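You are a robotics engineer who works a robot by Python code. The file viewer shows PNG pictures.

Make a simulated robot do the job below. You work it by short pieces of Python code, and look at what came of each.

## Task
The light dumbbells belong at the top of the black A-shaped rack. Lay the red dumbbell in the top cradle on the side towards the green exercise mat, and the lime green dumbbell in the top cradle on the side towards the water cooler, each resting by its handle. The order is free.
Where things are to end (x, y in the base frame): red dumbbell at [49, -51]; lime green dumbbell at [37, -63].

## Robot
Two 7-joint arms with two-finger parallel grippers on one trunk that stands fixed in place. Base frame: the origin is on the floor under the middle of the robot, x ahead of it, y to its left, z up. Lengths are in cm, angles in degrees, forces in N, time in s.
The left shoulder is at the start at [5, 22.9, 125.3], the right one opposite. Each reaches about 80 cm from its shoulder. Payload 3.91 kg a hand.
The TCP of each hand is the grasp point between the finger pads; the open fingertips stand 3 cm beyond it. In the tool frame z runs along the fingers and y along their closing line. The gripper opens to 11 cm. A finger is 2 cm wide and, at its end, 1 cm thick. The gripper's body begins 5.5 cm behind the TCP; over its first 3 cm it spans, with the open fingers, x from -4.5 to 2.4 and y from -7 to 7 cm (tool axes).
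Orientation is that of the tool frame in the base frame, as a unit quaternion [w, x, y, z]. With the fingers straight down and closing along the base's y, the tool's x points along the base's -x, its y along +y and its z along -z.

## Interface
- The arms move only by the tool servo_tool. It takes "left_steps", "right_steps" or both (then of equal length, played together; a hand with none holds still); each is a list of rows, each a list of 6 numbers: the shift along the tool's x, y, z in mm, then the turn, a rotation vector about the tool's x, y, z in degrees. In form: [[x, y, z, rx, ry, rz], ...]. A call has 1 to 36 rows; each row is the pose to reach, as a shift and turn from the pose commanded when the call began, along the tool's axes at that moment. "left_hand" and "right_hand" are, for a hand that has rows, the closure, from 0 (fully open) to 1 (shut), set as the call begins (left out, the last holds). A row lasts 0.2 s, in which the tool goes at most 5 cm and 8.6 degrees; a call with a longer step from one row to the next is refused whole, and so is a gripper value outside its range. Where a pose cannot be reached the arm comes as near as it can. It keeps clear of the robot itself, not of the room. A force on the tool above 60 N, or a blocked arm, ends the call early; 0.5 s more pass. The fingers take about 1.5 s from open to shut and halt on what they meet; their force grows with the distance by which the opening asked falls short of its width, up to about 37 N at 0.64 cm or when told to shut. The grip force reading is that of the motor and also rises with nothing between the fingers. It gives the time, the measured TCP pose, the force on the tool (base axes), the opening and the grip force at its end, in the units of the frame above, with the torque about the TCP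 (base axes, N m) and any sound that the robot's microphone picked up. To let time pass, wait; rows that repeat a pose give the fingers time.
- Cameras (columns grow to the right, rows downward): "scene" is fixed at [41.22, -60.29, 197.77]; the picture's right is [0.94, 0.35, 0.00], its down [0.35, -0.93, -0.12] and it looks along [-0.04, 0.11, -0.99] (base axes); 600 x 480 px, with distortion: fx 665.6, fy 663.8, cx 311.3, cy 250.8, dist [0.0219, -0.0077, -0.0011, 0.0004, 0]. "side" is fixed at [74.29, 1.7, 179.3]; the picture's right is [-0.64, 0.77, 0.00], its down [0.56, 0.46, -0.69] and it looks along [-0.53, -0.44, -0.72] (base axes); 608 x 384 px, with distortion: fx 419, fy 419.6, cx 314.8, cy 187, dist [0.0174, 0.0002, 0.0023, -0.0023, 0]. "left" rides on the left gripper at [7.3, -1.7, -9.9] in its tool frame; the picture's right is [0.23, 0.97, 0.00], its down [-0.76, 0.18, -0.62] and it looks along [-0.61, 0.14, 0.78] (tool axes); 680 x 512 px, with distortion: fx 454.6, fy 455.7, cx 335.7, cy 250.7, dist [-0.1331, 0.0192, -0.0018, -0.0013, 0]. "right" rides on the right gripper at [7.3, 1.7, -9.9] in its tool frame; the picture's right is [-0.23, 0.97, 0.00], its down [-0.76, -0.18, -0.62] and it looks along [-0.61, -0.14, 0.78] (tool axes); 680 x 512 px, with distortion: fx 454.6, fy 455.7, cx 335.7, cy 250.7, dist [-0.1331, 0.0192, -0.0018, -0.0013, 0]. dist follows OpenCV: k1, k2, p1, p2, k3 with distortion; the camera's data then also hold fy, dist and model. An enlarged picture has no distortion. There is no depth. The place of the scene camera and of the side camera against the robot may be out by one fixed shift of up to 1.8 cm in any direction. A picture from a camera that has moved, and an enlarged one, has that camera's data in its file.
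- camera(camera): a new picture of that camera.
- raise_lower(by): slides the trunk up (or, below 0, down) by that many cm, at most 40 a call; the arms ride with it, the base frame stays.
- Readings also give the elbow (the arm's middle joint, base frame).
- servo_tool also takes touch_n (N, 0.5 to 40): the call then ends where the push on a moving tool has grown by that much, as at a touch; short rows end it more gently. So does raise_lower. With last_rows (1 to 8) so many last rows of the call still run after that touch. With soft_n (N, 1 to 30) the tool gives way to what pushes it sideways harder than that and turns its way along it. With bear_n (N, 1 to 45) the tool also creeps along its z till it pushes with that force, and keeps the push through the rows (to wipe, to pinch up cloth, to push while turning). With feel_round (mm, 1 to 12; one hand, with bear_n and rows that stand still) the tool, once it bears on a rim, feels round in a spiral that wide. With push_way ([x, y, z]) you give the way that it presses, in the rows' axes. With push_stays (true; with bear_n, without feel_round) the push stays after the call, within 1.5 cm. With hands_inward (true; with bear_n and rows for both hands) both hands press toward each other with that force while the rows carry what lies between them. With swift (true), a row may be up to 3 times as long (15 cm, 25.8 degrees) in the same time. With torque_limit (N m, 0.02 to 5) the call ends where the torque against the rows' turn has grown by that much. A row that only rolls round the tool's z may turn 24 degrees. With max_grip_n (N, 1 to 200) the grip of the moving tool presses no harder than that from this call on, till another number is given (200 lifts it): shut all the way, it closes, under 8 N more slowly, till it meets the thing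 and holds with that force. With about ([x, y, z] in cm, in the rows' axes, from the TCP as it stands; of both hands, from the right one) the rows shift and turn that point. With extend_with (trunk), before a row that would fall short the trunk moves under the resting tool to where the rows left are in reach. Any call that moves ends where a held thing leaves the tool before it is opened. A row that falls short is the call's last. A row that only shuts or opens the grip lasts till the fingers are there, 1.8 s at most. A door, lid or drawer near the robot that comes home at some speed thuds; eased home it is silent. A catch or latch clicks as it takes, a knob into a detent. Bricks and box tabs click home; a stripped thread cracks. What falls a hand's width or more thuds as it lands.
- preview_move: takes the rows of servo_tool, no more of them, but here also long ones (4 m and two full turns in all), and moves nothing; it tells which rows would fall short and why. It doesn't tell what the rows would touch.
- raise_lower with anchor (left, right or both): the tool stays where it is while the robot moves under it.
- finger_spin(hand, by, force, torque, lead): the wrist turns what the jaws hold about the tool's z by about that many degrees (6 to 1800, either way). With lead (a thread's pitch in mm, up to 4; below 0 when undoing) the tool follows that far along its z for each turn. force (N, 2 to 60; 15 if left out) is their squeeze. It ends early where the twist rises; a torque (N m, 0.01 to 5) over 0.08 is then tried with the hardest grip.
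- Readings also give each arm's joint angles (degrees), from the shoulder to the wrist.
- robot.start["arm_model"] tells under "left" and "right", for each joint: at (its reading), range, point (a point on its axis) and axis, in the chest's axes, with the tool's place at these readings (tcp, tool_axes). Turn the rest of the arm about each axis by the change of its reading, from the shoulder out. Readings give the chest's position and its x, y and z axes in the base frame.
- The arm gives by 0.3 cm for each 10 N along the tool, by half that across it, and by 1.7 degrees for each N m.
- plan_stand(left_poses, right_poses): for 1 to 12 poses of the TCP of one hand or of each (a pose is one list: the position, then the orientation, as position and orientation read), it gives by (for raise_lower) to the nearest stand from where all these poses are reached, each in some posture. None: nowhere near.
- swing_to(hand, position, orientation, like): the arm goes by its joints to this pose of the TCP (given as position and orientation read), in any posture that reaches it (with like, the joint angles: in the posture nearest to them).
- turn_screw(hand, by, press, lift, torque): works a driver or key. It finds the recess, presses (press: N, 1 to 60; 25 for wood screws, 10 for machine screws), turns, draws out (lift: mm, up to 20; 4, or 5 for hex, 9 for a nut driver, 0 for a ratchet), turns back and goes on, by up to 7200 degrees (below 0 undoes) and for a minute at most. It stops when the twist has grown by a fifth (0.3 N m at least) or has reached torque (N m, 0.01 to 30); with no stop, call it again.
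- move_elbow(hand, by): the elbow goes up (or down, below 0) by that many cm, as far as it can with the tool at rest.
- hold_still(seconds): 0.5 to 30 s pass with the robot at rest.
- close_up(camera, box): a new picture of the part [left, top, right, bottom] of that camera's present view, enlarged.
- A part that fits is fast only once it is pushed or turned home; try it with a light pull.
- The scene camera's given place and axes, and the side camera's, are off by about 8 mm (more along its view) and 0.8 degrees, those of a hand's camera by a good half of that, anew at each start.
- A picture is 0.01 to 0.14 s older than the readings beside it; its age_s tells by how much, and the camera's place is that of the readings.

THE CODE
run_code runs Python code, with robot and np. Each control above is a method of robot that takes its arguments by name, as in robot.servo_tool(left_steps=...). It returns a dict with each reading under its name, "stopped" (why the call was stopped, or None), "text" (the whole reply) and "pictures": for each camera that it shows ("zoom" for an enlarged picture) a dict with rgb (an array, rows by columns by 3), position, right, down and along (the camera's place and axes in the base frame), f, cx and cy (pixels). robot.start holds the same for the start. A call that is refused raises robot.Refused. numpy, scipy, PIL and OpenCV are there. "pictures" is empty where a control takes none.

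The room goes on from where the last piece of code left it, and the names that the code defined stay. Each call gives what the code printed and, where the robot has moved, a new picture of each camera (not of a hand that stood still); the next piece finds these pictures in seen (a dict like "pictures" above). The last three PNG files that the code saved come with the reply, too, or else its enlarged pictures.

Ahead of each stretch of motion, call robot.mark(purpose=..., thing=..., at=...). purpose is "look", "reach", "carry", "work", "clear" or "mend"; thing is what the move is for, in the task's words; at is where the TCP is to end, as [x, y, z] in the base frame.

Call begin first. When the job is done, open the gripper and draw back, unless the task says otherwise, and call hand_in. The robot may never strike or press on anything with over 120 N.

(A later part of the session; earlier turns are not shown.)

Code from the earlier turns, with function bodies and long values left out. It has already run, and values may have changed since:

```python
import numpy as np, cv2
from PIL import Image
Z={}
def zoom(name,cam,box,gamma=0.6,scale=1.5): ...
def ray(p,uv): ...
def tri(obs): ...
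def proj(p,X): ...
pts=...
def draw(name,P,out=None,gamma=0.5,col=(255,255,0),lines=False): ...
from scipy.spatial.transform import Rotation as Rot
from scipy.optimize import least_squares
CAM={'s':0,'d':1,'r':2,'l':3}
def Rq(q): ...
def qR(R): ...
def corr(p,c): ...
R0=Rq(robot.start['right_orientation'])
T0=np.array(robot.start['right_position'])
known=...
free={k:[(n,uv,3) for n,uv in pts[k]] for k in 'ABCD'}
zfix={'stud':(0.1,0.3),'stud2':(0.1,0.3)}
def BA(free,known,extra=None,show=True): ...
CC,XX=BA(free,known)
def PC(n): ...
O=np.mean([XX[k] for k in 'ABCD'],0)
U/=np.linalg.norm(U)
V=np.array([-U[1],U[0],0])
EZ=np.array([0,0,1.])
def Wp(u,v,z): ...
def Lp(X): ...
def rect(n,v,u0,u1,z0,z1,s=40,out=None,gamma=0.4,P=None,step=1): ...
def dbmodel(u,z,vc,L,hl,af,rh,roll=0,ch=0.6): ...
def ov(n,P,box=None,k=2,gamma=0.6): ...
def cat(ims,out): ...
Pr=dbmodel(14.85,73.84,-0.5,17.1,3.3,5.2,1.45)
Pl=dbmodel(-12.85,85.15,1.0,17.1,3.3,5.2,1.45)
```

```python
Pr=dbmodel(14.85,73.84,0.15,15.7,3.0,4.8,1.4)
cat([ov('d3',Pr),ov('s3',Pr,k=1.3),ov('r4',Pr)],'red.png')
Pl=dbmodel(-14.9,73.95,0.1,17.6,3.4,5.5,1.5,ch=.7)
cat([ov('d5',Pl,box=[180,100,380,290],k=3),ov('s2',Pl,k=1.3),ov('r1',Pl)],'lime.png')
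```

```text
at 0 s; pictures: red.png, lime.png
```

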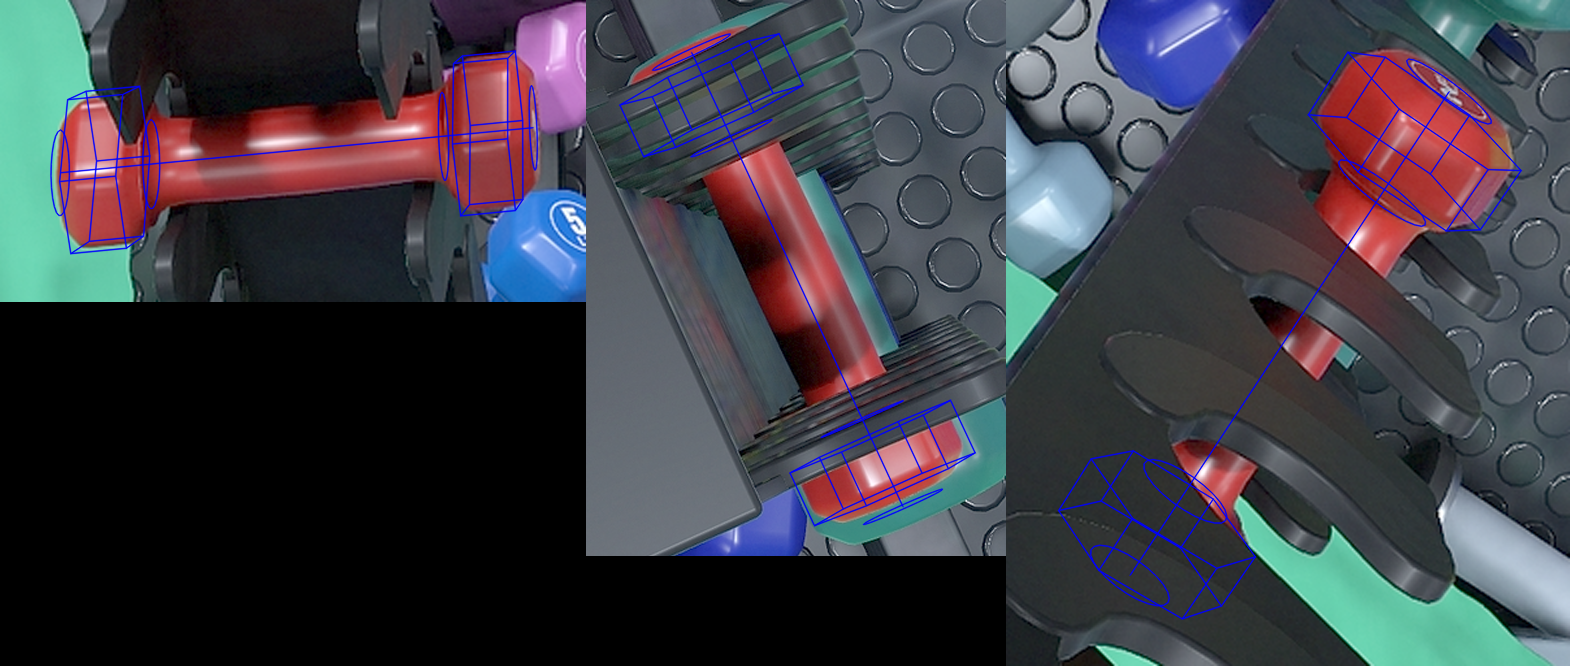

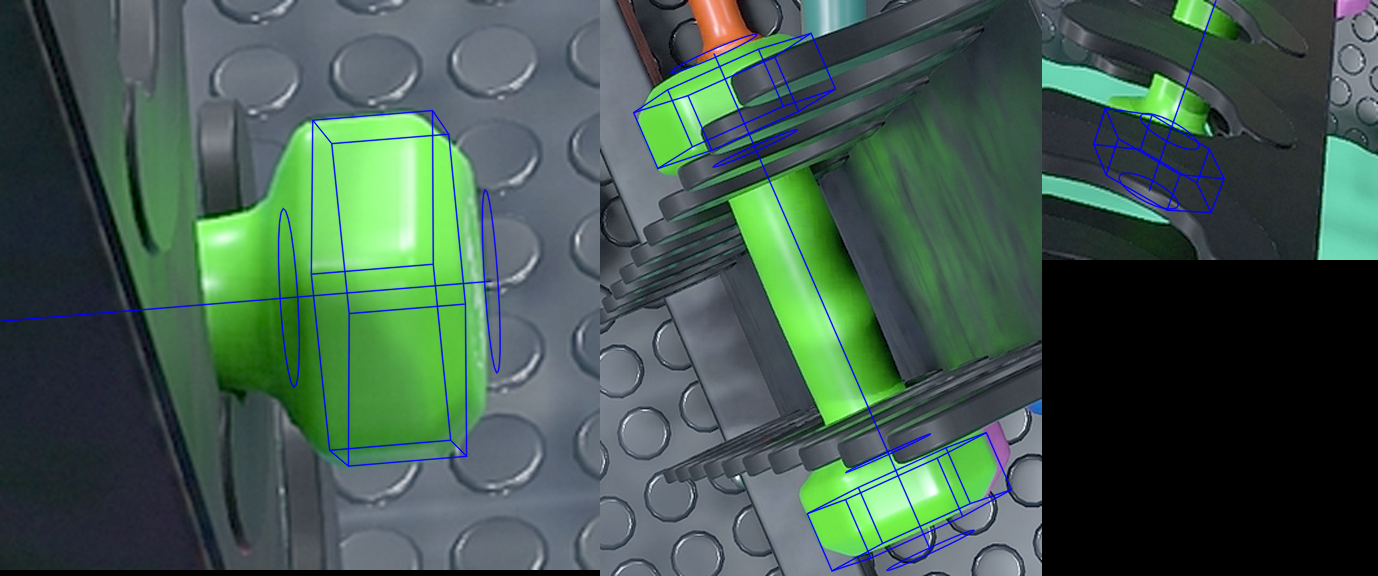

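```python
AM=robot.start['arm_model']['right']
def fk(q,chest):
    R=np.eye(3);t=np.zeros(3);J=[]
    for i in range(7):
        a=np.array(AM['axis'][i]);a/=np.linalg.norm(a);p=np.array(AM['point'][i])
        J.append(R@p+t+chest)
        Ri=Rot.from_rotvec(a*np.radians(q[i]-AM['at'][i])).as_matrix()
        t=R@(p-Ri@p)+t;R=R@Ri
    return R@np.array(AM['tcp'])+t+chest,R@np.array(AM['tool_axes']).T,np.array(J)
RG=np.array(AM['range'])
def ik(P,R,q0,chest,w=0.01):
    def f(q):
        p,r,_=fk(q,chest)
        return np.concatenate([p-P,20*Rot.from_matrix(r@R.T).as_rotvec(),w*(q-q0),0.02*((q-RG.mean(1))/(RG[:,1]-RG[:,0])*2)**3])
    s=least_squares(f,np.clip(q0,RG[:,0]+.1,RG[:,1]-.1),bounds=(RG[:,0],RG[:,1]))
    return s.x,np.linalg.norm(s.fun[:6])
RGR=np.stack([-U,-EZ,-V],1);print(np.linalg.det(RGR),qR(RGR))
poses={'redpre':Wp(14.85,14,73.84),'red':Wp(14.85,8.2,73.84),'redout':Wp(22,8.2,80),'redup':Wp(14,8.2,122),'redtop':Wp(6.7,8.2,118.7),'back':Wp(6.7,15,118.7),
'limepre':Wp(-14.9,14,73.95),'lime':Wp(-14.9,8.4,73.95),'limeout':Wp(-22,8.4,80),'limeup':Wp(-14,8.4,122),'limetop':Wp(-6.7,8.4,118.8),'back2':Wp(-6.7,16,119)}
print(robot.plan_stand(right_poses=[list(p)+qR(RGR) for p in poses.values()])['text'])
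for dz in(0,-15,-25):
    ch=np.array(robot.start['chest position'])+[0,0,dz];q=np.array([30,10,0,60,0,0,90.]);print(dz)
    q=np.array(robot.start['right_joint angles'])
    rv=Rot.from_matrix(RGR@R0.T).as_rotvec()
    for s in np.linspace(0,1,20):
        q,e=ik((T0+[0,0,dz])*(1-s)+poses['redpre']*s,Rot.from_rotvec(rv*s).as_matrix()@R0,q,ch)
    for k,p in poses.items():
        q,e=ik(p,RGR,q,ch);print(k,q.round(0),round(e,2),fk(q,ch)[2][3])
```

```text
1.0 [np.float64(0.2710098457699035), np.float64(-0.2710098457699035), np.float64(0.6531107589802615), np.float64(-0.6531107589802615)]
by: -30.0
0
redpre [ -5. -14.  22.  82.  90.  21. 172.] 8.16 [  3.91 -16.17  94.87]
red [  3. -10.  27.  74.  90.  17. 172.] 7.92 [  8.11 -18.3   94.63]
redout [  6.  -9.  14.  75.  90.  31. 172.] 6.02 [  9.93 -18.29  94.87]
redup [ 19.   9.   7. 131. 142.  70. 112.] 0.06 [ 16.77 -27.7   96.9 ]
redtop [  5.  12.  20. 137. 154.  63. 113.] 0.01 [  9.55 -30.04  95.35]
back [ -0.   5.  13. 144. 140.  62. 116.] 2.04 [  6.64 -25.77  94.33]
limepre [-12.  -0.  56.  57. 164. -43. 112.] 0.11 [ -0.36 -24.31  94.63]
lime [ -5.   8.  56.  46. 164. -43. 111.] 0.01 [  3.41 -28.61  94.73]
limeout [-16.  10.  56.  61. 164. -34. 122.] 0.02 [ -2.33 -29.8   95.83]
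limeup [-66.  39.  68. 136. 164.  42. 172.] 2.22 [-15.73 -43.7  115.18]
limetop [-61.  50.  57. 140. 164.  59. 172.] 0.32 [-10.78 -47.68 115.3 ]
back2 [-60.  34.  52. 144. 152.  45. 172.] 4.54 [-15.73 -41.63 111.68]
-15
redpre [-12. -11.  11. 101.  90.  32. 172.] 2.48 [  0.71 -17.37  79.91]
red [ -3.  -9.  18.  93.  90.  26. 172.] 2.13 [  5.42 -18.41  79.45]
redout [  4.  -9.   9.  91.  87.  36. 172.] 0.13 [  9.25 -18.05  79.8 ]
redup [ 50.   7.   7. 126. 145.  87.  91.] 0.06 [ 29.85 -26.94  92.11]
redtop [ 42.  11.  20. 135. 157.  86.  86.] 0.01 [ 26.55 -29.44  88.9 ]
back [ 44.   9.  12. 144. 147.  98.  83.] 1.39 [ 27.76 -27.78  89.73]
limepre [-27.  -6.  51. 100. 164. -14. 123.] 0.07 [ -8.14 -20.82  82.09]
lime [-21.   1.  50.  93. 164. -12. 123.] 0.0 [ -5.02 -25.03  80.86]
limeout [-33.  10.  54.  98. 164.  -7. 137.] 0.01 [-10.45 -29.72  84.13]
limeup [-66.  48.  83. 134. 164.  47. 172.] 8.32 [-12.54 -47.17 102.15]
limetop [-65.  59.  75. 140. 164.  65. 172.] 6.56 [ -7.98 -50.28 103.71]
back2 [-66.  51.  77. 144. 164.  57. 172.] 8.67 [-11.42 -48.03 102.44]
-25
redpre [-10. -19.  14. 115.  94.  26. 158.] 0.0 [  1.66 -13.28  70.81]
red [ -1. -12.  18. 107. 103.  26. 153.] 0.01 [  6.06 -16.93  69.72]
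redout [  9. -17.  12. 107. 105.  34. 140.] 0.01 [ 11.46 -14.26  71.05]
redup [ 73.  -6.  14. 115. 135.  85.  75.] 0.05 [ 35.03 -20.26  92.91]
redtop [ 69.  -1.  22. 126. 145.  88.  65.] 0.01 [ 34.61 -23.19  91.02]
back [ 71.  -4.  15. 136. 138.  99.  61.] 0.01 [ 34.79 -21.1   91.79]
limepre [-36.  -2.  50. 120. 164.   3. 132.] 0.08 [-12.45 -23.09  74.47]
lime [-30.   7.  49. 112. 164.   7. 133.] 0.0 [ -9.44 -28.03  73.17]
limeout [-46.  18.  57. 114. 164.   9. 152.] 0.02 [-15.13 -33.83  79.22]
limeup [-66.  57.  93. 127. 164.  47. 172.] 12.14 [ -8.85 -49.96  94.18]
limetop [-66.  67.  86. 134. 164.  65. 171.] 10.56 [ -4.46 -52.07  95.86]
back2 [-66.  63.  88. 144. 164.  73. 168.] 11.74 [ -6.07 -51.4   95.21]
at 0 s; pictures: scene, side
```

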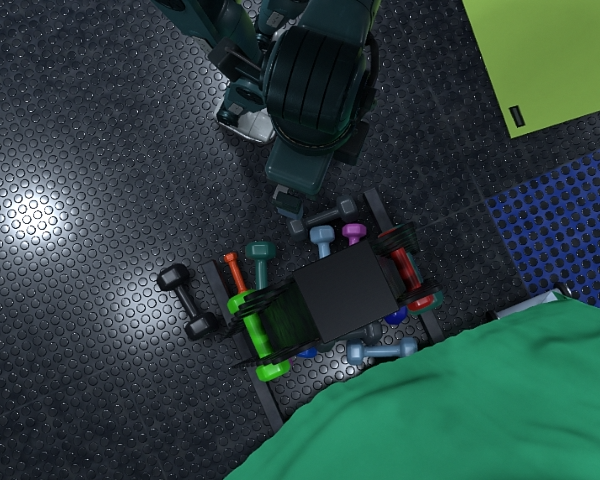

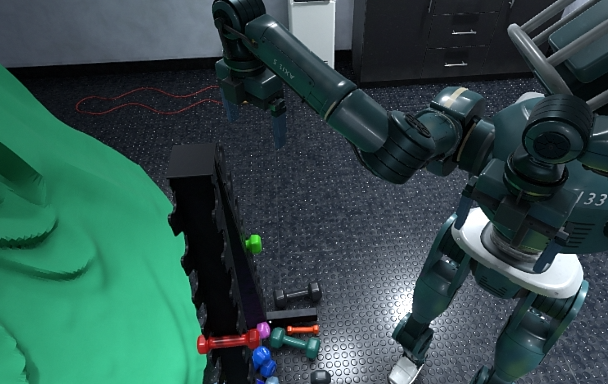

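```python
def rows_from(Pc,Rc,poses):
    return [list(np.concatenate([10*Rc.T@(np.array(p)-Pc),np.degrees(Rot.from_matrix(Rc.T@R).as_rotvec())]).astype(float)) for p,R in poses]
RA=np.stack([U,EZ,-V],1);RB=RGR
redseq=[Wp(14.85,14,73.84),Wp(14.85,8.2,73.84),Wp(22,8.2,80),Wp(18,8.2,101),Wp(14,8.2,122),Wp(6.7,8.2,118.7),Wp(6.7,13,118.7)]
limeseq=[Wp(-14.9,14,73.95),Wp(-14.9,8.4,73.95),Wp(-22,8.4,80),Wp(-18,8.4,101),Wp(-14,8.4,122),Wp(-6.7,8.4,118.8),Wp(-6.7,13.5,119)]
for nm,R in(('A',RA),('B',RB)):
    for on,seq in(('red first',redseq+limeseq),('lime first',limeseq+redseq)):
        r=robot.preview_move(right_steps=rows_from(T0,R0,[(p,R) for p in seq]))
        print(nm,on,r['text'])
print(r.keys())
```

```text
A red first right hand would fall short: row 1, 2, 3, 4, 5, 6, 7, 8, 9, 10, 11, 13, 14 (row 1: joint 3, 5 at its end (1 is at the shoulder); short by 25.6 cm and 62.0 degrees; the last pose is in reach with the trunk moved by -20.0 cm; with extend_with the robot looks for a place from which the rows are in reach)
A lime first right hand would fall short: row 6, 7, 8, 9, 10, 11, 12, 13, 14 (row 6: joint 1, 5 at its end (1 is at the shoulder); short by 0.9 cm and 1.0 degrees; the last pose is in reach with the trunk moved by -20.0 cm; with extend_with the robot looks for a place from which the rows are in reach)
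B red first right hand would fall short: row 1, 2, 3, 4, 5, 6, 7, 8, 9, 10, 11, 12, 13, 14 (row 1: the arm would meet the robot's body; short by 36.9 cm and 59.0 degrees; the last pose is in reach with the trunk moved by -20.0 cm; with extend_with the robot looks for a place from which the rows are in reach)
B lime first right hand would fall short: row 7, 8, 9, 10, 11, 12, 13, 14 (row 7: joint 4 at its end (1 is at the shoulder); short by 3.2 cm and 0.0 degrees; the last pose is in reach with the trunk moved by -20.0 cm; with extend_with the robot looks for a place from which the rows are in reach)
dict_keys(['stopped', 'text', 'right hand would fall short', 'pictures'])
at 0 s; pictures: scene, side
```

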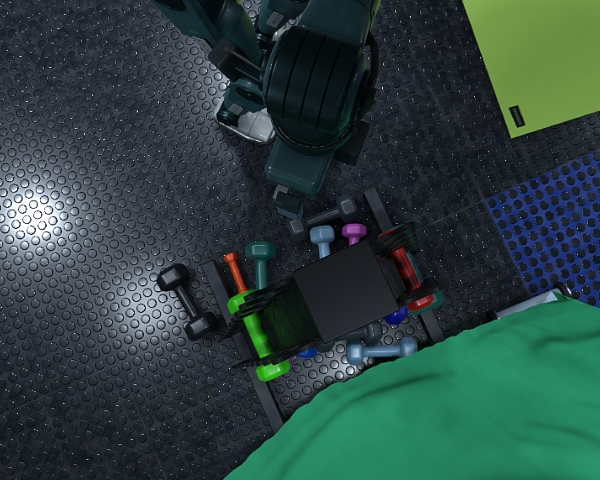

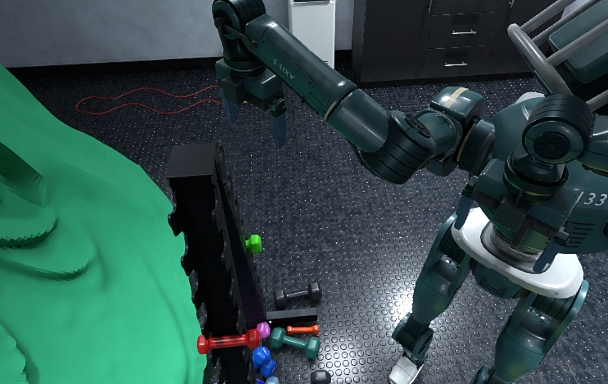

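```python
def Rz(a): return Rot.from_euler('z',a,degrees=True).as_matrix()
def gp(u,z,vh,yaw,Rb,back=0,d=1.7):
    R=Rz(yaw)@Rb
    return Wp(u,vh,z)-R[:,2]*(d+back),R
SH=np.array([5,-22.9,0.])
def ik_sw(P,R,chest,sw,q0):
    # swivel 0 = elbow down, + = outward (right)
    S=SH+chest;Wr=P-19*R[:,2];n=(Wr-S)/np.linalg.norm(Wr-S)
    out=np.cross(n,EZ);out/=np.linalg.norm(out);dn=np.cross(n,out)
    e=dn*np.cos(np.radians(sw))+out*np.sin(np.radians(sw))
    def f(q4):
        J=fk(np.r_[q4,0,0,0],chest)[2];E=J[3]-S;E=E-n*(E@n)
        return np.r_[J[5]-Wr,10*(E/np.linalg.norm(E)-e)]
    s=least_squares(f,q0[:4]);q4=s.x
    def g(q3): return Rot.from_matrix(fk(np.r_[q4,q3],chest)[1]@R.T).as_rotvec()
    best=None
    for a in(0,90,-90,180):
        t=least_squares(g,[a,60,0.],x_scale=50)
        if t.cost<1e-6: best=t.x;break
    q3=(best+180)%360-180
    if q3[1]<0: q3=np.array([q3[0]+180,-q3[1],q3[2]+180]);q3=(q3+180)%360-180
    return np.r_[q4,q3],np.linalg.norm(s.fun)
ch0=np.array(robot.start['chest position'])
for nm,sg,vh,yaws in(('lime',-1,6.9,(0,25,45)),('red',1,6.5,(0,-20))):
  for yaw in yaws:
    for dz in(0,-25):
      for sw in(20,50):
        print(nm,'yaw',yaw,'dz',dz,'sw',sw)
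        for u,z in((14.9,74),(22,80),(18,101),(14,122),(6.7,118.8)):
            q,e=ik_sw(*gp(sg*u,z,vh,yaw,RB),ch0+[0,0,dz],sw,np.array([20,20,20,100.]))
            print('    ',q.round(0),'' if e<.3 else 'X')
```

```text
lime yaw 0 dz 0 sw 20
     [ -6.   8.  55.  47. -15.  43. -70.] 
     [ -9.   6.  68.  61. -39.  38. -45.] 
     [ -17.   -1.   66.  113. -116.   22.   43.] 
     [ -13.   22.   68.  137. -153.   57.   96.] 
     [ -11.   17.   50.  140. -174.   55.  106.] 
lime yaw 0 dz 0 sw 50
     [-14.  16.  29.  47.  25.  44. -87.] 
     [-22.  14.  44.  61.   8.  34. -71.] 
     [-38.  12.  51. 113. 153.   8. 152.] 
     [ -41.   32.   69.  137. -164.   47.  130.] 
     [-35.  35.  49. 140. 174.  55. 141.] 
lime yaw 0 dz -25 sw 20
     [ -18.   -3.   60.  113. -120.   15.   45.] 
     [ -16.    4.   74.  114. -116.   31.   48.] 
     [ -14.   30.   78.  133. -143.   62.   95.] 
     [   4.   74.   70.  120. -142.   91.  110.] 
     [  34.   63.   36.  128. -158.   99.  110.] 
lime yaw 0 dz -25 sw 50
     [-37.  13.  44. 113. 125.  12. 178.] 
     [ -39.   13.   60.  114. -149.   10.   99.] 
     [ -46.   35.   83.  133. -149.   47.  123.] 
     [ -77.   67.  132.  120. -130.   73.  129.] 
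     [ -42.   77.   95.  128. -144.   85.  134.] 
lime yaw 25 dz 0 sw 20
     [ -1.  25.  66.  17. -50.  71. -53.] 
     [ -8.  22.  77.  38. -62.  69. -34.] 
     [-15.   9.  77.  99. -83.  54.  17.] 
     [ -16.   27.   81.  123. -106.   59.   67.] 
     [ -13.   19.   68.  131. -120.   53.   71.] 
lime yaw 25 dz 0 sw 50
     [ -5.  28.  38.  18. -19.  68. -57.] 
     [-17.  26.  52.  38. -30.  62. -42.] 
     [-36.  16.  62.  99. -55.  33.   5.] 
     [-45.  31.  80. 123. -97.  33.  74.] 
     [ -40.   30.   65.  131. -125.   30.   94.] 
lime yaw 25 dz -25 sw 20
     [-15.   5.  73. 100. -83.  50.  14.] 
     [-16.  14.  84.  98. -84.  59.  23.] 
     [ -19.   34.   89.  118. -100.   63.   68.] 
     [ -31.   71.  105.  108. -106.   74.   95.] 
     [  -1.   67.   73.  120. -119.   78.  103.] 
lime yaw 25 dz -25 sw 50
     [-35.  15.  57. 100. -53.  28.   0.] 
     [-39.  19.  70.  98. -57.  37.  13.] 
     [-50.  34.  90. 118. -86.  37.  70.] 
     [-80.  58. 132. 108. -90.  50.  99.] 
     [ -66.   64.  118.  120. -109.   54.  115.] 
lime yaw 45 dz 0 sw 20
     [ -3.  38.  -3.   8.   5.  85. -52.] X
     [ -8.  42.  41.   8. -35.  90. -43.] X
     [-14.  21.  80.  82. -75.  77.  10.] 
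     [-17.  34.  84. 107. -81.  72.  49.] 
     [-13.  27.  73. 117. -90.  65.  51.] 
lime yaw 45 dz 0 sw 50
     [ -3.  38.  -0.   8.   2.  85. -52.] X
     [ -9.  43.  24.   8. -18.  89. -44.] X
     [-34.  27.  65.  82. -48.  60.   0.] 
     [-46.  37.  83. 107. -58.  49.  39.] 
     [-40.  35.  71. 117. -71.  39.  46.] 
lime yaw 45 dz -25 sw 20
     [-13.  17.  76.  85. -75.  74.   8.] 
     [-16.  27.  85.  80. -73.  81.  15.] 
     [-21.  42.  91. 100. -77.  75.  50.] 
     [-37.  72. 111.  93. -79.  75.  75.] 
     [-11.  68.  83. 107. -91.  72.  85.] 
lime yaw 45 dz -25 sw 50
     [-33.  24.  61.  85. -49.  56.  -2.] 
     [-37.  30.  72.  80. -47.  64.   5.] 
     [-51.  41.  92. 100. -53.  54.  39.] 
     [-83.  60. 132.  93. -55.  54.  66.] 
     [-69.  63. 118. 107. -71.  48.  80.] 
red yaw 0 dz 0 sw 20
     [  11.    8.  -10.   37.   69.   58. -128.] 
     [  13.    8.  -19.   52.   86.   60. -148.] 
     [  1.  16.  -8. 107. 115.  59. 163.] 
     [ 18.  21.   1. 131. 145.  78. 123.] 
     [  2.  21.  17. 137. 153.  67. 123.] 
red yaw 0 dz 0 sw 50
     [  16.   17.  -40.   37.   98.   68. -129.] 
     [  20.   19.  -48.   52.  112.   73. -145.] 
     [ 10.  38. -31. 107. 128.  79. 176.] 
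     [ 22.  48. -15. 131. 154.  92. 147.] 
     [ -5.  48.   9. 137. 156.  80. 149.] 
red yaw 0 dz -25 sw 20
     [ -5.  15.  -3. 107. 113.  54. 166.] 
     [  9.  16. -14. 107. 119.  65. 156.] 
     [ 31.  20.  -6. 126. 142.  84. 120.] 
     [ 71.  26.  -8. 115. 158. 103. 102.] 
     [ 61.  39.   2. 125. 171. 105. 104.] 
red yaw 0 dz -25 sw 50
     [  2.  38. -25. 107. 125.  75. 179.] 
     [ 20.  37. -37. 107. 133.  85. 171.] 
     [ 39.  45. -25. 126. 156.  98. 143.] 
     [  82.   50.  -32.  115. -179.  108.  128.] 
     [  67.   65.  -17.  125. -169.  104.  132.] 
red yaw -20 dz 0 sw 20
     [  31.    2.  -20.    8.   89.   76. -126.] X
     [  31.    0.  -25.   24.   98.   79. -142.] 
     [ 13.  14. -17.  94. 109.  83. 167.] 
     [ 28.  18.  -9. 119. 121.  91. 129.] 
     [ 13.  21.   2. 128. 127.  84. 131.] 
red yaw -20 dz 0 sw 50
     [  32.    3.  -52.    8.  121.   78. -125.] X
     [  35.    5.  -55.   24.  128.   85. -140.] 
     [ 25.  32. -43.  94. 130. 103. 178.] 
     [ 38.  42. -31. 119. 140. 111. 147.] 
     [ 16.  47. -14. 128. 141. 104. 150.] 
red yaw -20 dz -25 sw 20
     [  8.  15. -13.  96. 108.  80. 170.] 
     [ 21.  12. -21.  93. 110.  87. 162.] 
     [ 39.  14. -14. 113. 120.  94. 126.] 
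     [ 73.  17. -12. 104. 129. 101. 103.] 
     [ 64.  28.  -6. 117. 139. 104. 100.] 
red yaw -20 dz -25 sw 50
     [  18.   34.  -38.   96.  128.  100. -180.] 
     [ 34.  29. -47.  93. 132. 106. 173.] 
     [ 50.  37. -37. 113. 140. 114. 143.] 
     [ 84.  38. -37. 104. 154. 116. 122.] 
     [ 74.  52. -28. 117. 162. 117. 124.]
at 0 s; pictures: none, as the robot has not moved
```

```python
from scipy.spatial.transform import Slerp
def boxpts(x0,x1,y0,y1,z0,z1,st=0.5):
    g=[np.linspace(a,b,max(2,int((b-a)/st)+1)) for a,b in((x0,x1),(y0,y1),(z0,z1))]
    P=np.stack(np.meshgrid(*g),-1).reshape(-1,3)
    m=(P[:,0]==x0)|(P[:,0]==x1)|(P[:,1]==y0)|(P[:,1]==y1)|(P[:,2]==z0)|(P[:,2]==z1)
    return P[m]
def handpts(w):
    h=w/2
    return np.concatenate([boxpts(-1,1,h,h+1,0,3.25),boxpts(-1,1,-h-1,-h,0,3.25),boxpts(-1.2,1.2,h,h+1.6,-5.5,0),boxpts(-1.2,1.2,-h-1.6,-h,-5.5,0),
      boxpts(-4.5,2.4,-7,7,-8.5,-5.5),boxpts(-5,5,-7,7,-22,-8.5,1),boxpts(4,10,-4,5,-13,-7.5,1)])
def minv(p,R,w=11):
    X=handpts(w)@R.T+p;X=X[X[:,2]<127]
    return ((X-O)@V).min() if len(X) else 99
DZ=28
q0=np.array(robot.start['right_joint angles'])
for yaw in(-10,-20):
    pre,Rg=gp(14.85,73.84+DZ,6.5,yaw,RA,back=7)
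    q1,e=ik_sw(pre,Rg,ch0,20,np.array([20,20,20,100.]));print(yaw,q1,e)
    path=[fk(q0+(q1-q0)*s,ch0)[:2] for s in np.linspace(0,1,13)[1:]]
    for p,R in path: print(Lp(p),round(minv(p,R),1),R[:,2])
    rest=[gp(u,z+DZ,6.5,yaw,RA) for u,z in((14.85,73.84),(22,80),(18,101),(14,122),(6.7,118.7))]+[gp(6.7,118.7+DZ,6.5,yaw,RA,back=6)]
    print(robot.preview_move(right_steps=rows_from(T0,R0,path+rest))['text'])
```

```text
-10 [ -1.78  16.8  -19.17 114.27 108.74  80.3  -16.51] 1.8835406719547534e-12
[  0.    12.02 131.84] 99 [-0.08 -0.13 -0.99]
[ -2.05  10.89 130.15] 14.5 [-0.17 -0.27 -0.95]
[ -3.6    9.97 129.14] 13.9 [-0.26 -0.42 -0.87]
[ -4.36   9.13 128.63] 13.3 [-0.34 -0.57 -0.75]
[ -4.12   8.29 128.3 ] 12.4 [-0.38 -0.71 -0.59]
[ -2.77   7.46 127.73] 0.2 [-0.38 -0.83 -0.41]
[ -0.35   6.73 126.5 ] -0.6 [-0.32 -0.92 -0.23]
[  2.94   6.34 124.19] -0.9 [-0.2  -0.98 -0.06]
[  6.74   6.6  120.54] -0.1 [-0.03 -1.    0.06]
[ 10.6    7.89 115.44] 2.1 [ 0.18 -0.98  0.12]
[ 13.98  10.61 109.06] 6.0 [ 0.39 -0.92  0.1 ]
[ 16.36  15.07 101.84] 11.7 [ 0.57 -0.82  0.  ]
right hand would fall short: row 11, 12, 13, 14, 15, 16, 17, 18 (row 11: the arm would meet the robot's body; short by 2.7 cm and 117.0 degrees; another posture of the arm reaches the last pose; with extend_with the robot looks for a place from which the rows are in reach)
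-20 [  7.19  14.5  -23.63 105.69 106.18  92.15 -15.94] 2.5099630833170707e-13
[  0.39  12.2  132.52] 99 [-0.07 -0.13 -0.99]
[ -1.14  11.13 131.32] 14.8 [-0.16 -0.26 -0.95]
[ -2.1   10.21 130.58] 14.2 [-0.24 -0.4  -0.88]
[ -2.28   9.35 130.09] 13.6 [-0.32 -0.54 -0.78]
[ -1.56   8.5  129.59] 12.8 [-0.36 -0.68 -0.64]
[  0.09   7.69 128.71] 11.9 [-0.37 -0.79 -0.48]
[  2.61   7.02 127.11] -0.3 [-0.33 -0.89 -0.32]
[  5.8    6.71 124.48] -0.5 [-0.24 -0.96 -0.16]
[  9.33   7.   120.61] 0.3 [-0.11 -0.99 -0.04]
[ 12.82   8.21 115.42] 2.4 [ 0.06 -1.    0.04]
[ 15.8   10.68 109.05] 6.0 [ 0.25 -0.97  0.05]
[ 17.82  14.68 101.84] 11.3 [ 0.42 -0.91  0.  ]
right hand would fall short: row 11, 12, 13, 14, 15, 16, 17, 18 (row 11: the arm would meet the robot's body; short by 6.2 cm and 19.0 degrees; another posture of the arm reaches the last pose; with extend_with the robot looks for a place from which the rows are in reach)
at 0 s; pictures: scene, side
```

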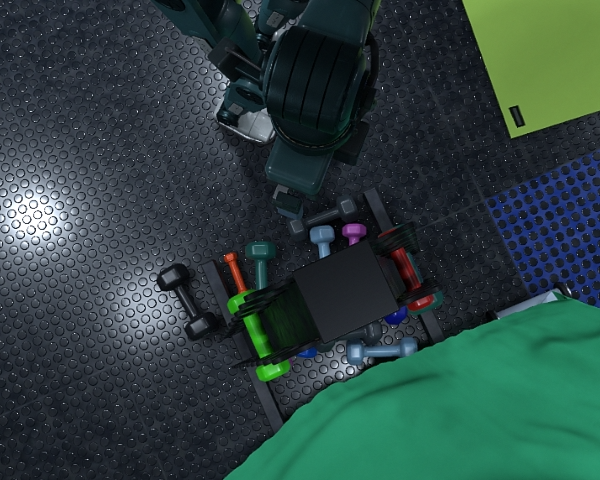

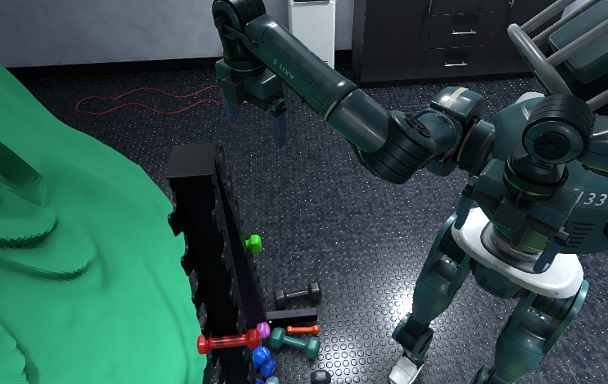

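```python
def interp(poses,dl=2.0,da=5.0):
    out=[]
    for (p0,r0),(p1,r1) in zip(poses[:-1],poses[1:]):
        rv=Rot.from_matrix(r1@r0.T).as_rotvec()
        n=max(1,int(np.ceil(max(np.linalg.norm(p1-p0)/dl,np.degrees(np.linalg.norm(rv))/da))))
        for s in np.linspace(0,1,n+1)[1:]: out.append((p0+(p1-p0)*s,Rot.from_rotvec(rv*s).as_matrix()@r0))
    return out
def jac(q,ch):
    p,R,_=fk(q,ch);J=np.zeros((6,7))
    for i in range(7):
        d=np.zeros(7);d[i]=.01;p2,R2,_=fk(q+d,ch)
        J[:,i]=np.r_[(p2-p)/100,Rot.from_matrix(R2@R.T).as_rotvec()*.3]/np.radians(.01)
    return p,R,J
def mn(q,P,R,ch):
    q=q.copy()
    for it in range(12):
        p,r,J=jac(q,ch);e=np.r_[(P-p)/100,.3*Rot.from_matrix(R@r.T).as_rotvec()]
        if np.linalg.norm(e)<2e-4: break
        q=np.clip(q+np.degrees(J.T@np.linalg.solve(J@J.T+1e-4*np.eye(6),e)),RG[:,0],RG[:,1])
    return q,np.linalg.norm(e)*100
def swv(q,ch):
    J=fk(q,ch)[2];S=SH+ch;n=(J[5]-S)/np.linalg.norm(J[5]-S);out=np.cross(n,EZ);out/=np.linalg.norm(out);dn=np.cross(n,out);E=J[3]-S
    return round(np.degrees(np.arctan2(E@out,E@dn)))
def sim(q,cur,poses,ch):
    for ps in poses:
        for p,R in interp([cur,ps]): q,e=mn(q,p,R,ch)
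        cur=ps;print('  ',Lp(ps[0]),q.round(0),round(e,1),'sw',swv(q,ch),fk(q,ch)[2][3].round(0))
    return q
DZ=32
for nm,yaw,vh,d,back in(('handle',65,-0.5,1.0,11),('head',25,6.9,1.7,7)):
    seq=[gp(-14.9,74+DZ,vh,yaw,RB,back=back,d=d)]+[gp(-u,z+DZ,vh,yaw,RB,d=d) for u,z in((14.9,74),(22,80),(18,101),(14,122),(6.7,118.8))]+[gp(-6.7,118.8+DZ,vh,yaw,RB,back=back,d=d)]
    print(nm,robot.preview_move(right_steps=rows_from(T0,R0,seq))['text'])
    sim(q0,(T0,R0),seq,ch0)
```

```text
handle every row is in reach
   [-25.78   4.57 106.  ] [128.  91. 139.  38.  79. 108. -41.] 0.0 sw -177 [  5. -54. 123.]
   [-15.81  -0.08 106.  ] [129.  79. 145.  54.  80.  96. -48.] 0.0 sw 177 [ 10. -53. 127.]
   [-22.91  -0.08 112.  ] [132.  80. 128.  40.  90. 107. -35.] 0.0 sw -170 [  9. -54. 127.]
   [-18.91  -0.08 133.  ] [151.  51.  94.  59. 108. 115. -21.] 0.0 sw -154 [ 14. -48. 141.]
   [-14.91  -0.08 154.  ] [162.  43.  90.  33. 112. 105.  14.] 0.0 sw -160 [ 12. -45. 145.]
   [ -7.61  -0.08 150.8 ] [155.  28.  95.  60. 113. 105.  -0.] 0.0 sw -154 [ 16. -39. 149.]
   [-17.58   4.57 150.8 ] [165.  37.  85.  53. 108. 114.   1.] 0.0 sw -160 [ 11. -43. 148.]
head every row is in reach
   [-18.58  14.78 106.  ] [130.  63. 114. 115. 123. 115. -80.] 0.7 sw -147 [ 15. -51. 133.]
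   [-15.62   8.44 106.  ] [133.  59. 121. 110. 128. 104. -77.] 0.0 sw -158 [ 16. -50. 134.]
   [-22.72   8.44 112.  ] [136.  55. 104. 105. 128. 109. -61.] 0.0 sw -146 [ 16. -49. 136.]
   [-18.72   8.44 133.  ] [145.  23.  83. 116. 126. 106. -34.] 0.0 sw -141 [ 21. -37. 148.]
   [-14.72   8.44 154.  ] [150.   4.  70.  97. 119.  93.  -0.] 0.0 sw -139 [ 20. -27. 152.]
   [ -7.42   8.44 150.8 ] [143.  -6.  74. 110. 124.  91.  -2.] 0.0 sw -132 [ 23. -21. 150.]
   [-10.38  14.78 150.8 ] [148.  -7.  67. 116. 116.  98.  -6.] 0.0 sw -140 [ 21. -21. 152.]
at 0 s; pictures: scene, side
```

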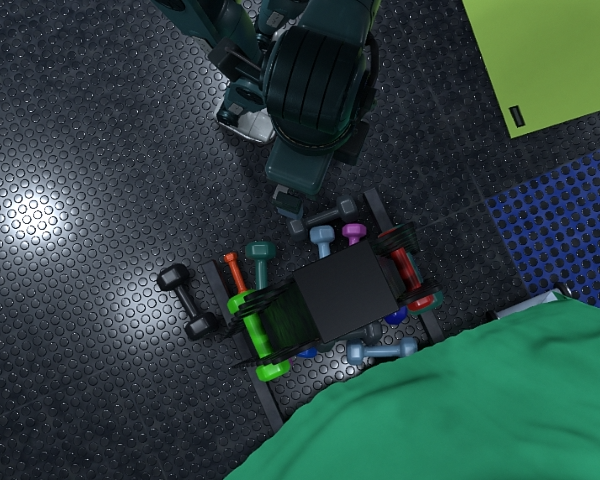

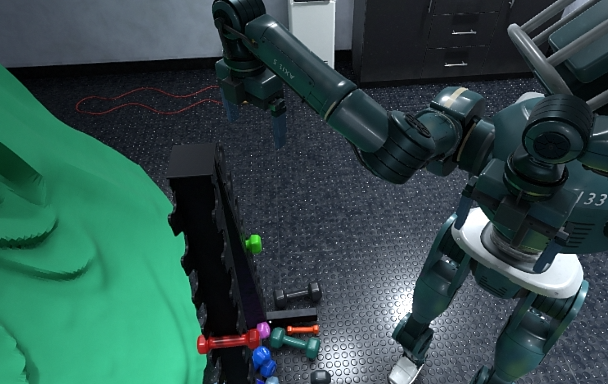

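```python
def job(sg,yaw,vh,d,back,Rb,DZ):
    return [gp(sg*14.9,74+DZ,vh,yaw,Rb,back=back,d=d)]+[gp(sg*u,z+DZ,vh,yaw,Rb,d=d) for u,z in((14.9,74),(21.5,80),(13.5,123),(6.7,118.8))]+[gp(sg*6.7,118.8+DZ,vh,yaw,Rb,back=back,d=d)]
def pv(seq,cur=None):
    cur=cur or (T0,R0)
    return robot.preview_move(right_steps=rows_from(*cur,seq))['text'].replace('; with extend_with the robot looks for a place from which the rows are in reach','')
for DZ in(30,40):
  for Rn,Rb in(('A',RA),('B',RB)):
    for yaw in(0,-15):
        s=job(1,yaw,6.5,1.7,6,Rb,DZ)
        print(DZ,'red first',Rn,yaw,pv(s))
        s2=interp([(T0,R0),s[0]],3,7);print('    fine',len(s2),pv(s2+s[1:]))
DZ=32
for Ln,Lb in(('A',RA),('B',RB)):
  for Rn,Rb in(('A',RA),('B',RB)):
    s=job(-1,65,-.5,1,10,Lb,DZ)+[(Wp(-15,13,108+DZ),Rz(40)@Lb)]+job(1,-10,6.5,1.7,6,Rb,DZ)
    try: print('lime first',Ln,Rn,pv(s))
    except robot.Refused as e: print(e)
```

```text
30 red first A 0 right hand would fall short: row 1, 2, 3, 4, 5, 6 (row 1: joint 4 at its end (1 is at the shoulder); short by 12.1 cm and 55.0 degrees; another posture of the arm reaches the last pose)
    fine 22 right hand would fall short: row 15, 16, 17, 18, 19, 20, 21, 22, 23, 24, 25, 26, 27 (row 15: joint 4 at its end (1 is at the shoulder); short by 1.5 cm and 7.0 degrees; another posture of the arm reaches the last pose)
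30 red first A -15 right hand would fall short: row 1, 2, 3, 4, 5, 6 (row 1: joint 4 at its end (1 is at the shoulder); short by 14.2 cm and 67.0 degrees; another posture of the arm reaches the last pose)
    fine 23 right hand would fall short: row 14, 15, 16, 17, 18, 19, 20, 21, 22, 23, 24, 25, 26, 27, 28 (row 14: joint 4 at its end (1 is at the shoulder); short by 0.7 cm and 4.0 degrees; another posture of the arm reaches the last pose)
30 red first B 0 right hand would fall short: row 1, 2, 3, 4, 5, 6 (row 1: the arm would meet the robot's body; short by 23.6 cm and 71.0 degrees; another posture of the arm reaches the last pose)
    fine 15 right hand would fall short: row 5, 6, 7, 8, 9, 10, 11, 12, 13, 14, 15, 16, 17, 18, 19, 20 (row 5: the arm would meet the robot's body; short by 2.2 cm and 6.0 degrees; another posture of the arm reaches the last pose)
30 red first B -15 right hand would fall short: row 1, 2, 3, 4, 5, 6 (row 1: the arm would meet the robot's body; short by 24.7 cm and 69.0 degrees; another posture of the arm reaches the last pose)
    fine 14 right hand would fall short: row 5, 6, 7, 8, 9, 10, 11, 12, 13, 14, 15, 16, 17, 18, 19 (row 5: the arm would meet the robot's body; short by 2.4 cm and 6.0 degrees; another posture of the arm reaches the last pose)
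40 red first A 0 right hand would fall short: row 1, 2, 3, 4, 5, 6 (row 1: joint 4 at its end (1 is at the shoulder); short by 8.6 cm and 54.0 degrees; another posture of the arm reaches the last pose)
    fine 22 right hand would fall short: row 15, 16, 17, 18, 19, 20, 21, 22, 23, 24, 25, 26, 27 (row 15: joint 4 at its end (1 is at the shoulder); short by 1.0 cm and 6.0 degrees; another posture of the arm reaches the last pose)
40 red first A -15 right hand would fall short: row 1, 2, 3, 4, 5, 6 (row 1: the arm would meet the robot's body; short by 14.9 cm and 94.0 degrees; another posture of the arm reaches the last pose)
    fine 23 right hand would fall short: row 10, 11, 12, 13, 14, 15, 16, 17, 18, 19, 20, 21, 22, 23, 24, 25, 26, 27, 28 (row 10: the arm would meet the robot's body; short by 0.6 cm and 4.0 degrees; another posture of the arm reaches the last pose)
40 red first B 0 right hand would fall short: row 1, 2, 3, 4, 5, 6 (row 1: the arm would meet the robot's body; short by 18.8 cm and 77.0 degrees; another posture of the arm reaches the last pose)
    fine 15 right hand would fall short: row 4, 5, 6, 7, 8, 9, 10, 11, 12, 13, 14, 15, 16, 17, 18, 19, 20 (row 4: the arm would meet the robot's body; short by 1.6 cm and 6.0 degrees; another posture of the arm reaches the last pose)
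40 red first B -15 right hand would fall short: row 1, 2, 3, 4, 5, 6 (row 1: the arm would meet the robot's body; short by 19.0 cm and 70.0 degrees; another posture of the arm reaches the last pose)
    fine 14 right hand would fall short: row 4, 5, 6, 7, 8, 9, 10, 11, 12, 13, 14, 15, 16, 17, 18, 19 (row 4: the arm would meet the robot's body; short by 0.9 cm and 3.0 degrees; another posture of the arm reaches the last pose)
lime first A A right hand would fall short: row 4, 5, 6, 8, 9, 10, 11, 12, 13 (row 4: joint 1, 7 at its end (1 is at the shoulder); short by 10.5 cm and 0.0 degrees; another posture of the arm reaches the last pose)
lime first A B right hand would fall short: row 4, 5, 6, 8, 9, 10, 11, 12, 13 (row 4: joint 1, 7 at its end (1 is at the shoulder); short by 10.5 cm and 0.0 degrees; another posture of the arm reaches the last pose)
lime first B A right hand would fall short: row 8, 9, 10, 11, 12, 13 (row 8: joint 4 at its end (1 is at the shoulder); short by 30.1 cm and 134.0 degrees; another posture of the arm reaches the last pose)
lime first B B right hand would fall short: row 8, 9, 10, 11, 12, 13 (row 8: joint 4 at its end (1 is at the shoulder); short by 31.2 cm and 38.0 degrees; another posture of the arm reaches the last pose)
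at 0 s; pictures: scene, side
```

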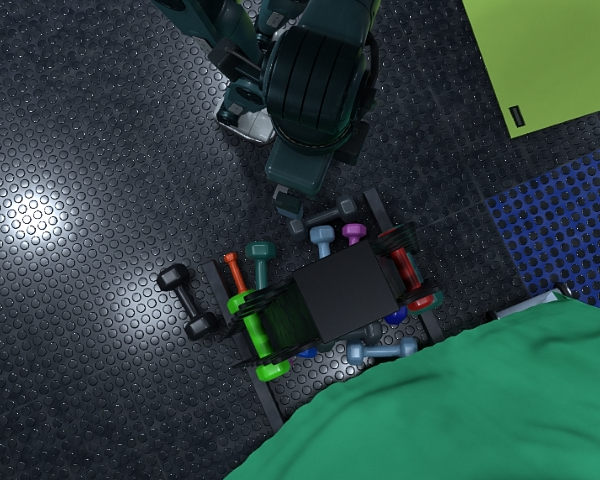

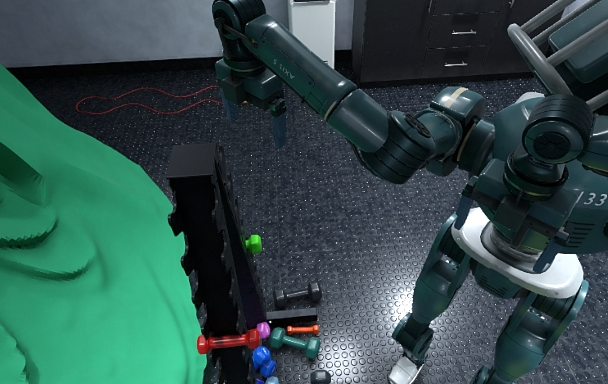

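```python
def rackdist(X):
    L=np.stack([(X-O)@U,(X-O)@V,X[:,2]],1)
    du=np.abs(L[:,0])-(11+np.maximum(0,119.3-L[:,2])*2.05/11.22);dv=np.abs(L[:,1])-4.4;dz=L[:,2]-123.7
    D=np.stack([du,dv,dz],1)
    return (np.linalg.norm(np.maximum(D,0),axis=1)+np.minimum(D.max(1),0)).min()
HP=handpts(11)
def swing_sim(qa,qb,ch,pr=False):
    path=[fk(qa+(qb-qa)*s,ch) for s in np.linspace(0,1,31)]
    P=np.array([p[0] for p in path]);n=(P[-1]-P[0])/np.linalg.norm(P[-1]-P[0])
    dev=np.linalg.norm(np.cross(P-P[0],n),axis=1).max()
    cl=min(rackdist(HP@R.T+p) for p,R,_ in path)
    if pr:
        for p,R,J in path[::3]: print('     ',Lp(p),R[:,2],round(rackdist(HP@R.T+p),1),J[3].round(0))
    return dict(dev=round(dev,1),sink=round(min(P[0,2],P[-1,2])-P[:,2].min(),1),clear=round(cl,1),len=round(np.linalg.norm(np.diff(P,axis=0),axis=1).sum()),straight=round(np.linalg.norm(P[-1]-P[0])))
def flip(q):
    q=q.copy();q[4:]=(np.array([q[4]+180,-q[5],q[6]+180])+180)%360-180;return q
for z in(106,120,134):
    for sw in(0,30):
        for nm,ps,fl in(('limeB+',gp(-14.9,z,-.5,65,RB,back=12,d=1),0),('limeA-',gp(-14.9,z,-.5,65,RA,back=12,d=1),1),('redA+',gp(14.9,z,6.5,-15,RA,back=10),0),('redB-',gp(14.9,z,6.5,-15,RB,back=10),1)):
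            q,e=ik_sw(*ps,ch0,sw,np.array([20,20,20,100.]))
            if fl:q=flip(q)
            print(z,sw,nm,q.round(0),{k:float(v) for k,v in swing_sim(q0,q,ch0).items()})
```

```text
106 0 limeB+ [ -3.  54.  94.  35. -90. 113.  -1.] {'dev': 5.6, 'sink': 0.0, 'clear': -4.4, 'len': 47.0, 'straight': 41.0}
106 0 limeA- [  -3.   54.   94.   35.   90. -113.   -1.] {'dev': 22.1, 'sink': 1.2, 'clear': -4.4, 'len': 71.0, 'straight': 41.0}
106 0 redA+ [ -1.   0. -15. 118.  97.  76. -28.] {'dev': 8.0, 'sink': 0.0, 'clear': -2.4, 'len': 41.0, 'straight': 33.0}
106 0 redB- [ -1.   0. -15. 118. -83. -76. -28.] {'dev': 23.3, 'sink': 0.0, 'clear': 7.5, 'len': 107.0, 'straight': 33.0}
106 30 limeB+ [-18.  54.  78.  35. -62. 104.  -3.] {'dev': 5.4, 'sink': 0.0, 'clear': -4.4, 'len': 46.0, 'straight': 41.0}
106 30 limeA- [ -18.   54.   78.   35.  118. -104.   -3.] {'dev': 22.3, 'sink': 1.6, 'clear': -4.4, 'len': 71.0, 'straight': 41.0}
106 30 redA+ [ 10.  23. -33. 118. 112. 102. -21.] {'dev': 7.1, 'sink': 0.0, 'clear': -1.0, 'len': 46.0, 'straight': 33.0}
106 30 redB- [  10.   23.  -33.  118.  -68. -102.  -21.] {'dev': 27.3, 'sink': 0.0, 'clear': 8.3, 'len': 127.0, 'straight': 33.0}
120 0 limeB+ [ -4.  59.  95.  53. -81. 111.  23.] {'dev': 9.4, 'sink': 0.0, 'clear': -4.4, 'len': 42.0, 'straight': 33.0}
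120 0 limeA- [  -4.   59.   95.   53.   99. -111.   23.] {'dev': 15.1, 'sink': 4.4, 'clear': -4.4, 'len': 67.0, 'straight': 33.0}
120 0 redA+ [ 17.  -4. -14. 129. 103.  82. -57.] {'dev': 6.1, 'sink': 0.0, 'clear': 1.7, 'len': 30.0, 'straight': 22.0}
120 0 redB- [ 17.  -4. -14. 129. -77. -82. -57.] {'dev': 23.2, 'sink': 0.0, 'clear': 8.3, 'len': 97.0, 'straight': 22.0}
120 30 limeB+ [-29.  58.  89.  53. -56.  98.  18.] {'dev': 10.6, 'sink': 0.4, 'clear': -4.4, 'len': 47.0, 'straight': 33.0}
120 30 limeA- [-29.  58.  89.  53. 124. -98.  18.] {'dev': 15.9, 'sink': 9.8, 'clear': -4.4, 'len': 73.0, 'straight': 33.0}
120 30 redA+ [ 26.  20. -30. 129. 116. 108. -48.] {'dev': 5.4, 'sink': 0.0, 'clear': 4.4, 'len': 37.0, 'straight': 22.0}
120 30 redB- [  26.   20.  -30.  129.  -64. -108.  -48.] {'dev': 27.9, 'sink': 0.0, 'clear': 8.3, 'len': 115.0, 'straight': 22.0}
134 0 limeB+ [ -8.  74.  99.  51. -77. 108.  37.] {'dev': 15.6, 'sink': 11.8, 'clear': -4.4, 'len': 50.0, 'straight': 30.0}
134 0 limeA- [  -8.   74.   99.   51.  103. -108.   37.] {'dev': 21.6, 'sink': 18.7, 'clear': -4.2, 'len': 82.0, 'straight': 30.0}
134 0 redA+ [ 44. -10. -11. 127. 105.  88. -82.] {'dev': 2.4, 'sink': 0.8, 'clear': 7.7, 'len': 24.0, 'straight': 16.0}
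134 0 redB- [ 44. -10. -11. 127. -75. -88. -82.] {'dev': 29.8, 'sink': 0.0, 'clear': 8.3, 'len': 91.0, 'straight': 16.0}
134 30 limeB+ [-49.  71. 110.  51. -51.  97.  31.] {'dev': 22.8, 'sink': 18.8, 'clear': -4.4, 'len': 71.0, 'straight': 30.0}
134 30 limeA- [-49.  71. 110.  51. 129. -97.  31.] {'dev': 30.6, 'sink': 30.0, 'clear': -4.4, 'len': 107.0, 'straight': 30.0}
134 30 redA+ [ 52.  15. -25. 127. 120. 113. -72.] {'dev': 5.9, 'sink': 0.0, 'clear': 8.1, 'len': 32.0, 'straight': 16.0}
134 30 redB- [  52.   15.  -25.  127.  -60. -113.  -72.] {'dev': 35.9, 'sink': 0.0, 'clear': 8.3, 'len': 107.0, 'straight': 16.0}
at 0 s; pictures: none, as the robot has not moved
```

```python
for yaw,sw,z,DZ in((-10,20,128,28),(-10,15,128,20)):
    ps=gp(14.9,z,6.5,yaw,RA,back=9)
    q,e=ik_sw(*ps,ch0,sw,np.array([20,20,20,100.]));print(ps[0],q,swing_sim(q0,q,ch0,pr=DZ==28))
    ch=ch0-[0,0,DZ]
    s=job(1,yaw,6.5,1.7,6,RA,0)
    qq=sim(q,(ps[0]-[0,0,DZ],ps[1]),s,ch)
    print('to lime')
    sim(qq,s[-1],[(Wp(-4,12,112),Rz(10)@RA),(Wp(-14,12,100),Rz(30)@RA),(Wp(-21,12,88),Rz(45)@RA),(Wp(-24,10,82),Rz(55)@RA)],ch)
```

```text
[  2.27  13.53 134.28] [ 0. -0. -1.] 8.3 [ 32. -19. 140.]
      [ -0.17  12.83 132.85] [ 0.   -0.11 -0.99] 7.0 [ 34. -20. 136.]
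      [ -2.19  12.43 132.26] [-0.01 -0.26 -0.97] 7.0 [ 35. -21. 132.]
      [ -3.51  12.22 132.42] [-0.03 -0.42 -0.91] 7.5 [ 36. -22. 128.]
      [ -3.86  12.13 133.14] [-0.05 -0.59 -0.81] 8.4 [ 36. -23. 124.]
      [ -3.02  12.1  134.09] [-0.05 -0.74 -0.67] 9.0 [ 35. -24. 120.]
      [ -0.89  12.18 134.85] [-0.01 -0.86 -0.5 ] 8.9 [ 34. -25. 115.]
      [  2.48  12.48 134.96] [ 0.07 -0.94 -0.33] 7.8 [ 33. -26. 111.]
      [  6.85  13.2  134.02] [ 0.21 -0.96 -0.17] 6.6 [ 30. -27. 107.]
      [ 11.79  14.62 131.72] [ 0.38 -0.92 -0.05] 7.1 [ 27. -28. 104.]
      [ 16.75  17.04 127.99] [ 0.57 -0.82  0.  ] 10.5 [ 24. -29. 101.]
[ 42.54 -33.11 128.  ] [ 34.48  12.01 -18.26 134.44 120.78 100.64 -67.82] {'dev': np.float64(4.0), 'sink': np.float64(0.0), 'clear': np.float64(6.5), 'len': 31, 'straight': 16}
   [16.24 14.08 74.  ] [ -0.  20. -20. 114. 111.  82. -16.] 0.0 sw 24 [  7. -33.  68.]
   [15.2   8.17 74.  ] [  4.  23. -15. 107. 118.  76. -14.] 0.0 sw 30 [  9. -35.  69.]
   [21.8   8.17 80.  ] [ 17.  17. -19. 105. 118.  80. -25.] 0.0 sw 23 [ 16. -31.  69.]
   [ 13.8    8.17 123.  ] [ 79.  18.  -9. 105. 142. 101. -83.] 0.0 sw 16 [ 34. -32.  94.]
   [  7.     8.17 118.8 ] [ 69.  25.   0. 118. 148. 102. -88.] 0.0 sw 10 [ 32. -36.  89.]
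   [  8.04  14.08 118.8 ] [ 73.  22.  -6. 126. 142. 113. -92.] 0.0 sw 17 [ 33. -34.  90.]
to lime
   [ -4.  12. 112.] [  81.    5.   46.  138.  164.  110. -141.] 0.5 sw -59 [ 35. -27.  94.]
   [-14.  12. 100.] [  97.   27.   86.  131.  164.  115. -172.] 19.9 sw -96 [ 31. -39. 101.]
   [-21.  12.  88.] [  75.   48.  116.  111.  164.  115. -172.] 34.6 sw -90 [ 23. -47.  91.]
   [-24.  10.  82.] [  60.   54.  128.   85.  164.  115. -172.] 32.2 sw -88 [ 19. -49.  88.]
[ 42.54 -33.11 128.  ] [ 33.12   7.67 -15.94 134.44 118.65  96.58 -70.16] {'dev': np.float64(4.2), 'sink': np.float64(0.0), 'clear': np.float64(6.0), 'len': 30, 'straight': 16}
   [16.24 14.08 74.  ] [ -3.  15. -19. 100. 104.  76.  -2.] 0.0 sw 20 [  5. -30.  75.]
   [15.2   8.17 74.  ] [  2.  19. -15.  94. 109.  71.  -0.] 0.0 sw 27 [  8. -32.  76.]
   [21.8   8.17 80.  ] [ 12.  13. -18.  94. 110.  74. -12.] 0.0 sw 20 [ 13. -29.  76.]
   [ 13.8    8.17 123.  ] [ 63.  17.  -6. 116. 139.  98. -81.] 0.0 sw 15 [ 32. -32.  94.]
   [  7.     8.17 118.8 ] [ 52.  23.   6. 128. 147.  97. -84.] 0.0 sw 10 [ 29. -35.  89.]
   [  8.04  14.08 118.8 ] [ 54.  20.  -2. 136. 140. 107. -87.] 0.0 sw 15 [ 30. -33.  90.]
to lime
   [ -4.  12. 112.] [  87.  -10.   69.  144.  164.  102. -165.] 2.7 sw -79 [ 36. -19. 104.]
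   [-14.  12. 100.] [  87.   27.  105.  133.  164.  115. -172.] 26.4 sw -93 [ 32. -38. 103.]
   [-21.  12.  88.] [  62.   43.  131.  106.  164.  115. -172.] 36.2 sw -86 [ 23. -45.  94.]
   [-24.  10.  82.] [  46.   50.  140.   76.  164.  115. -172.] 32.5 sw -84 [ 18. -47.  91.]
at 0 s; pictures: none, as the robot has not moved
```

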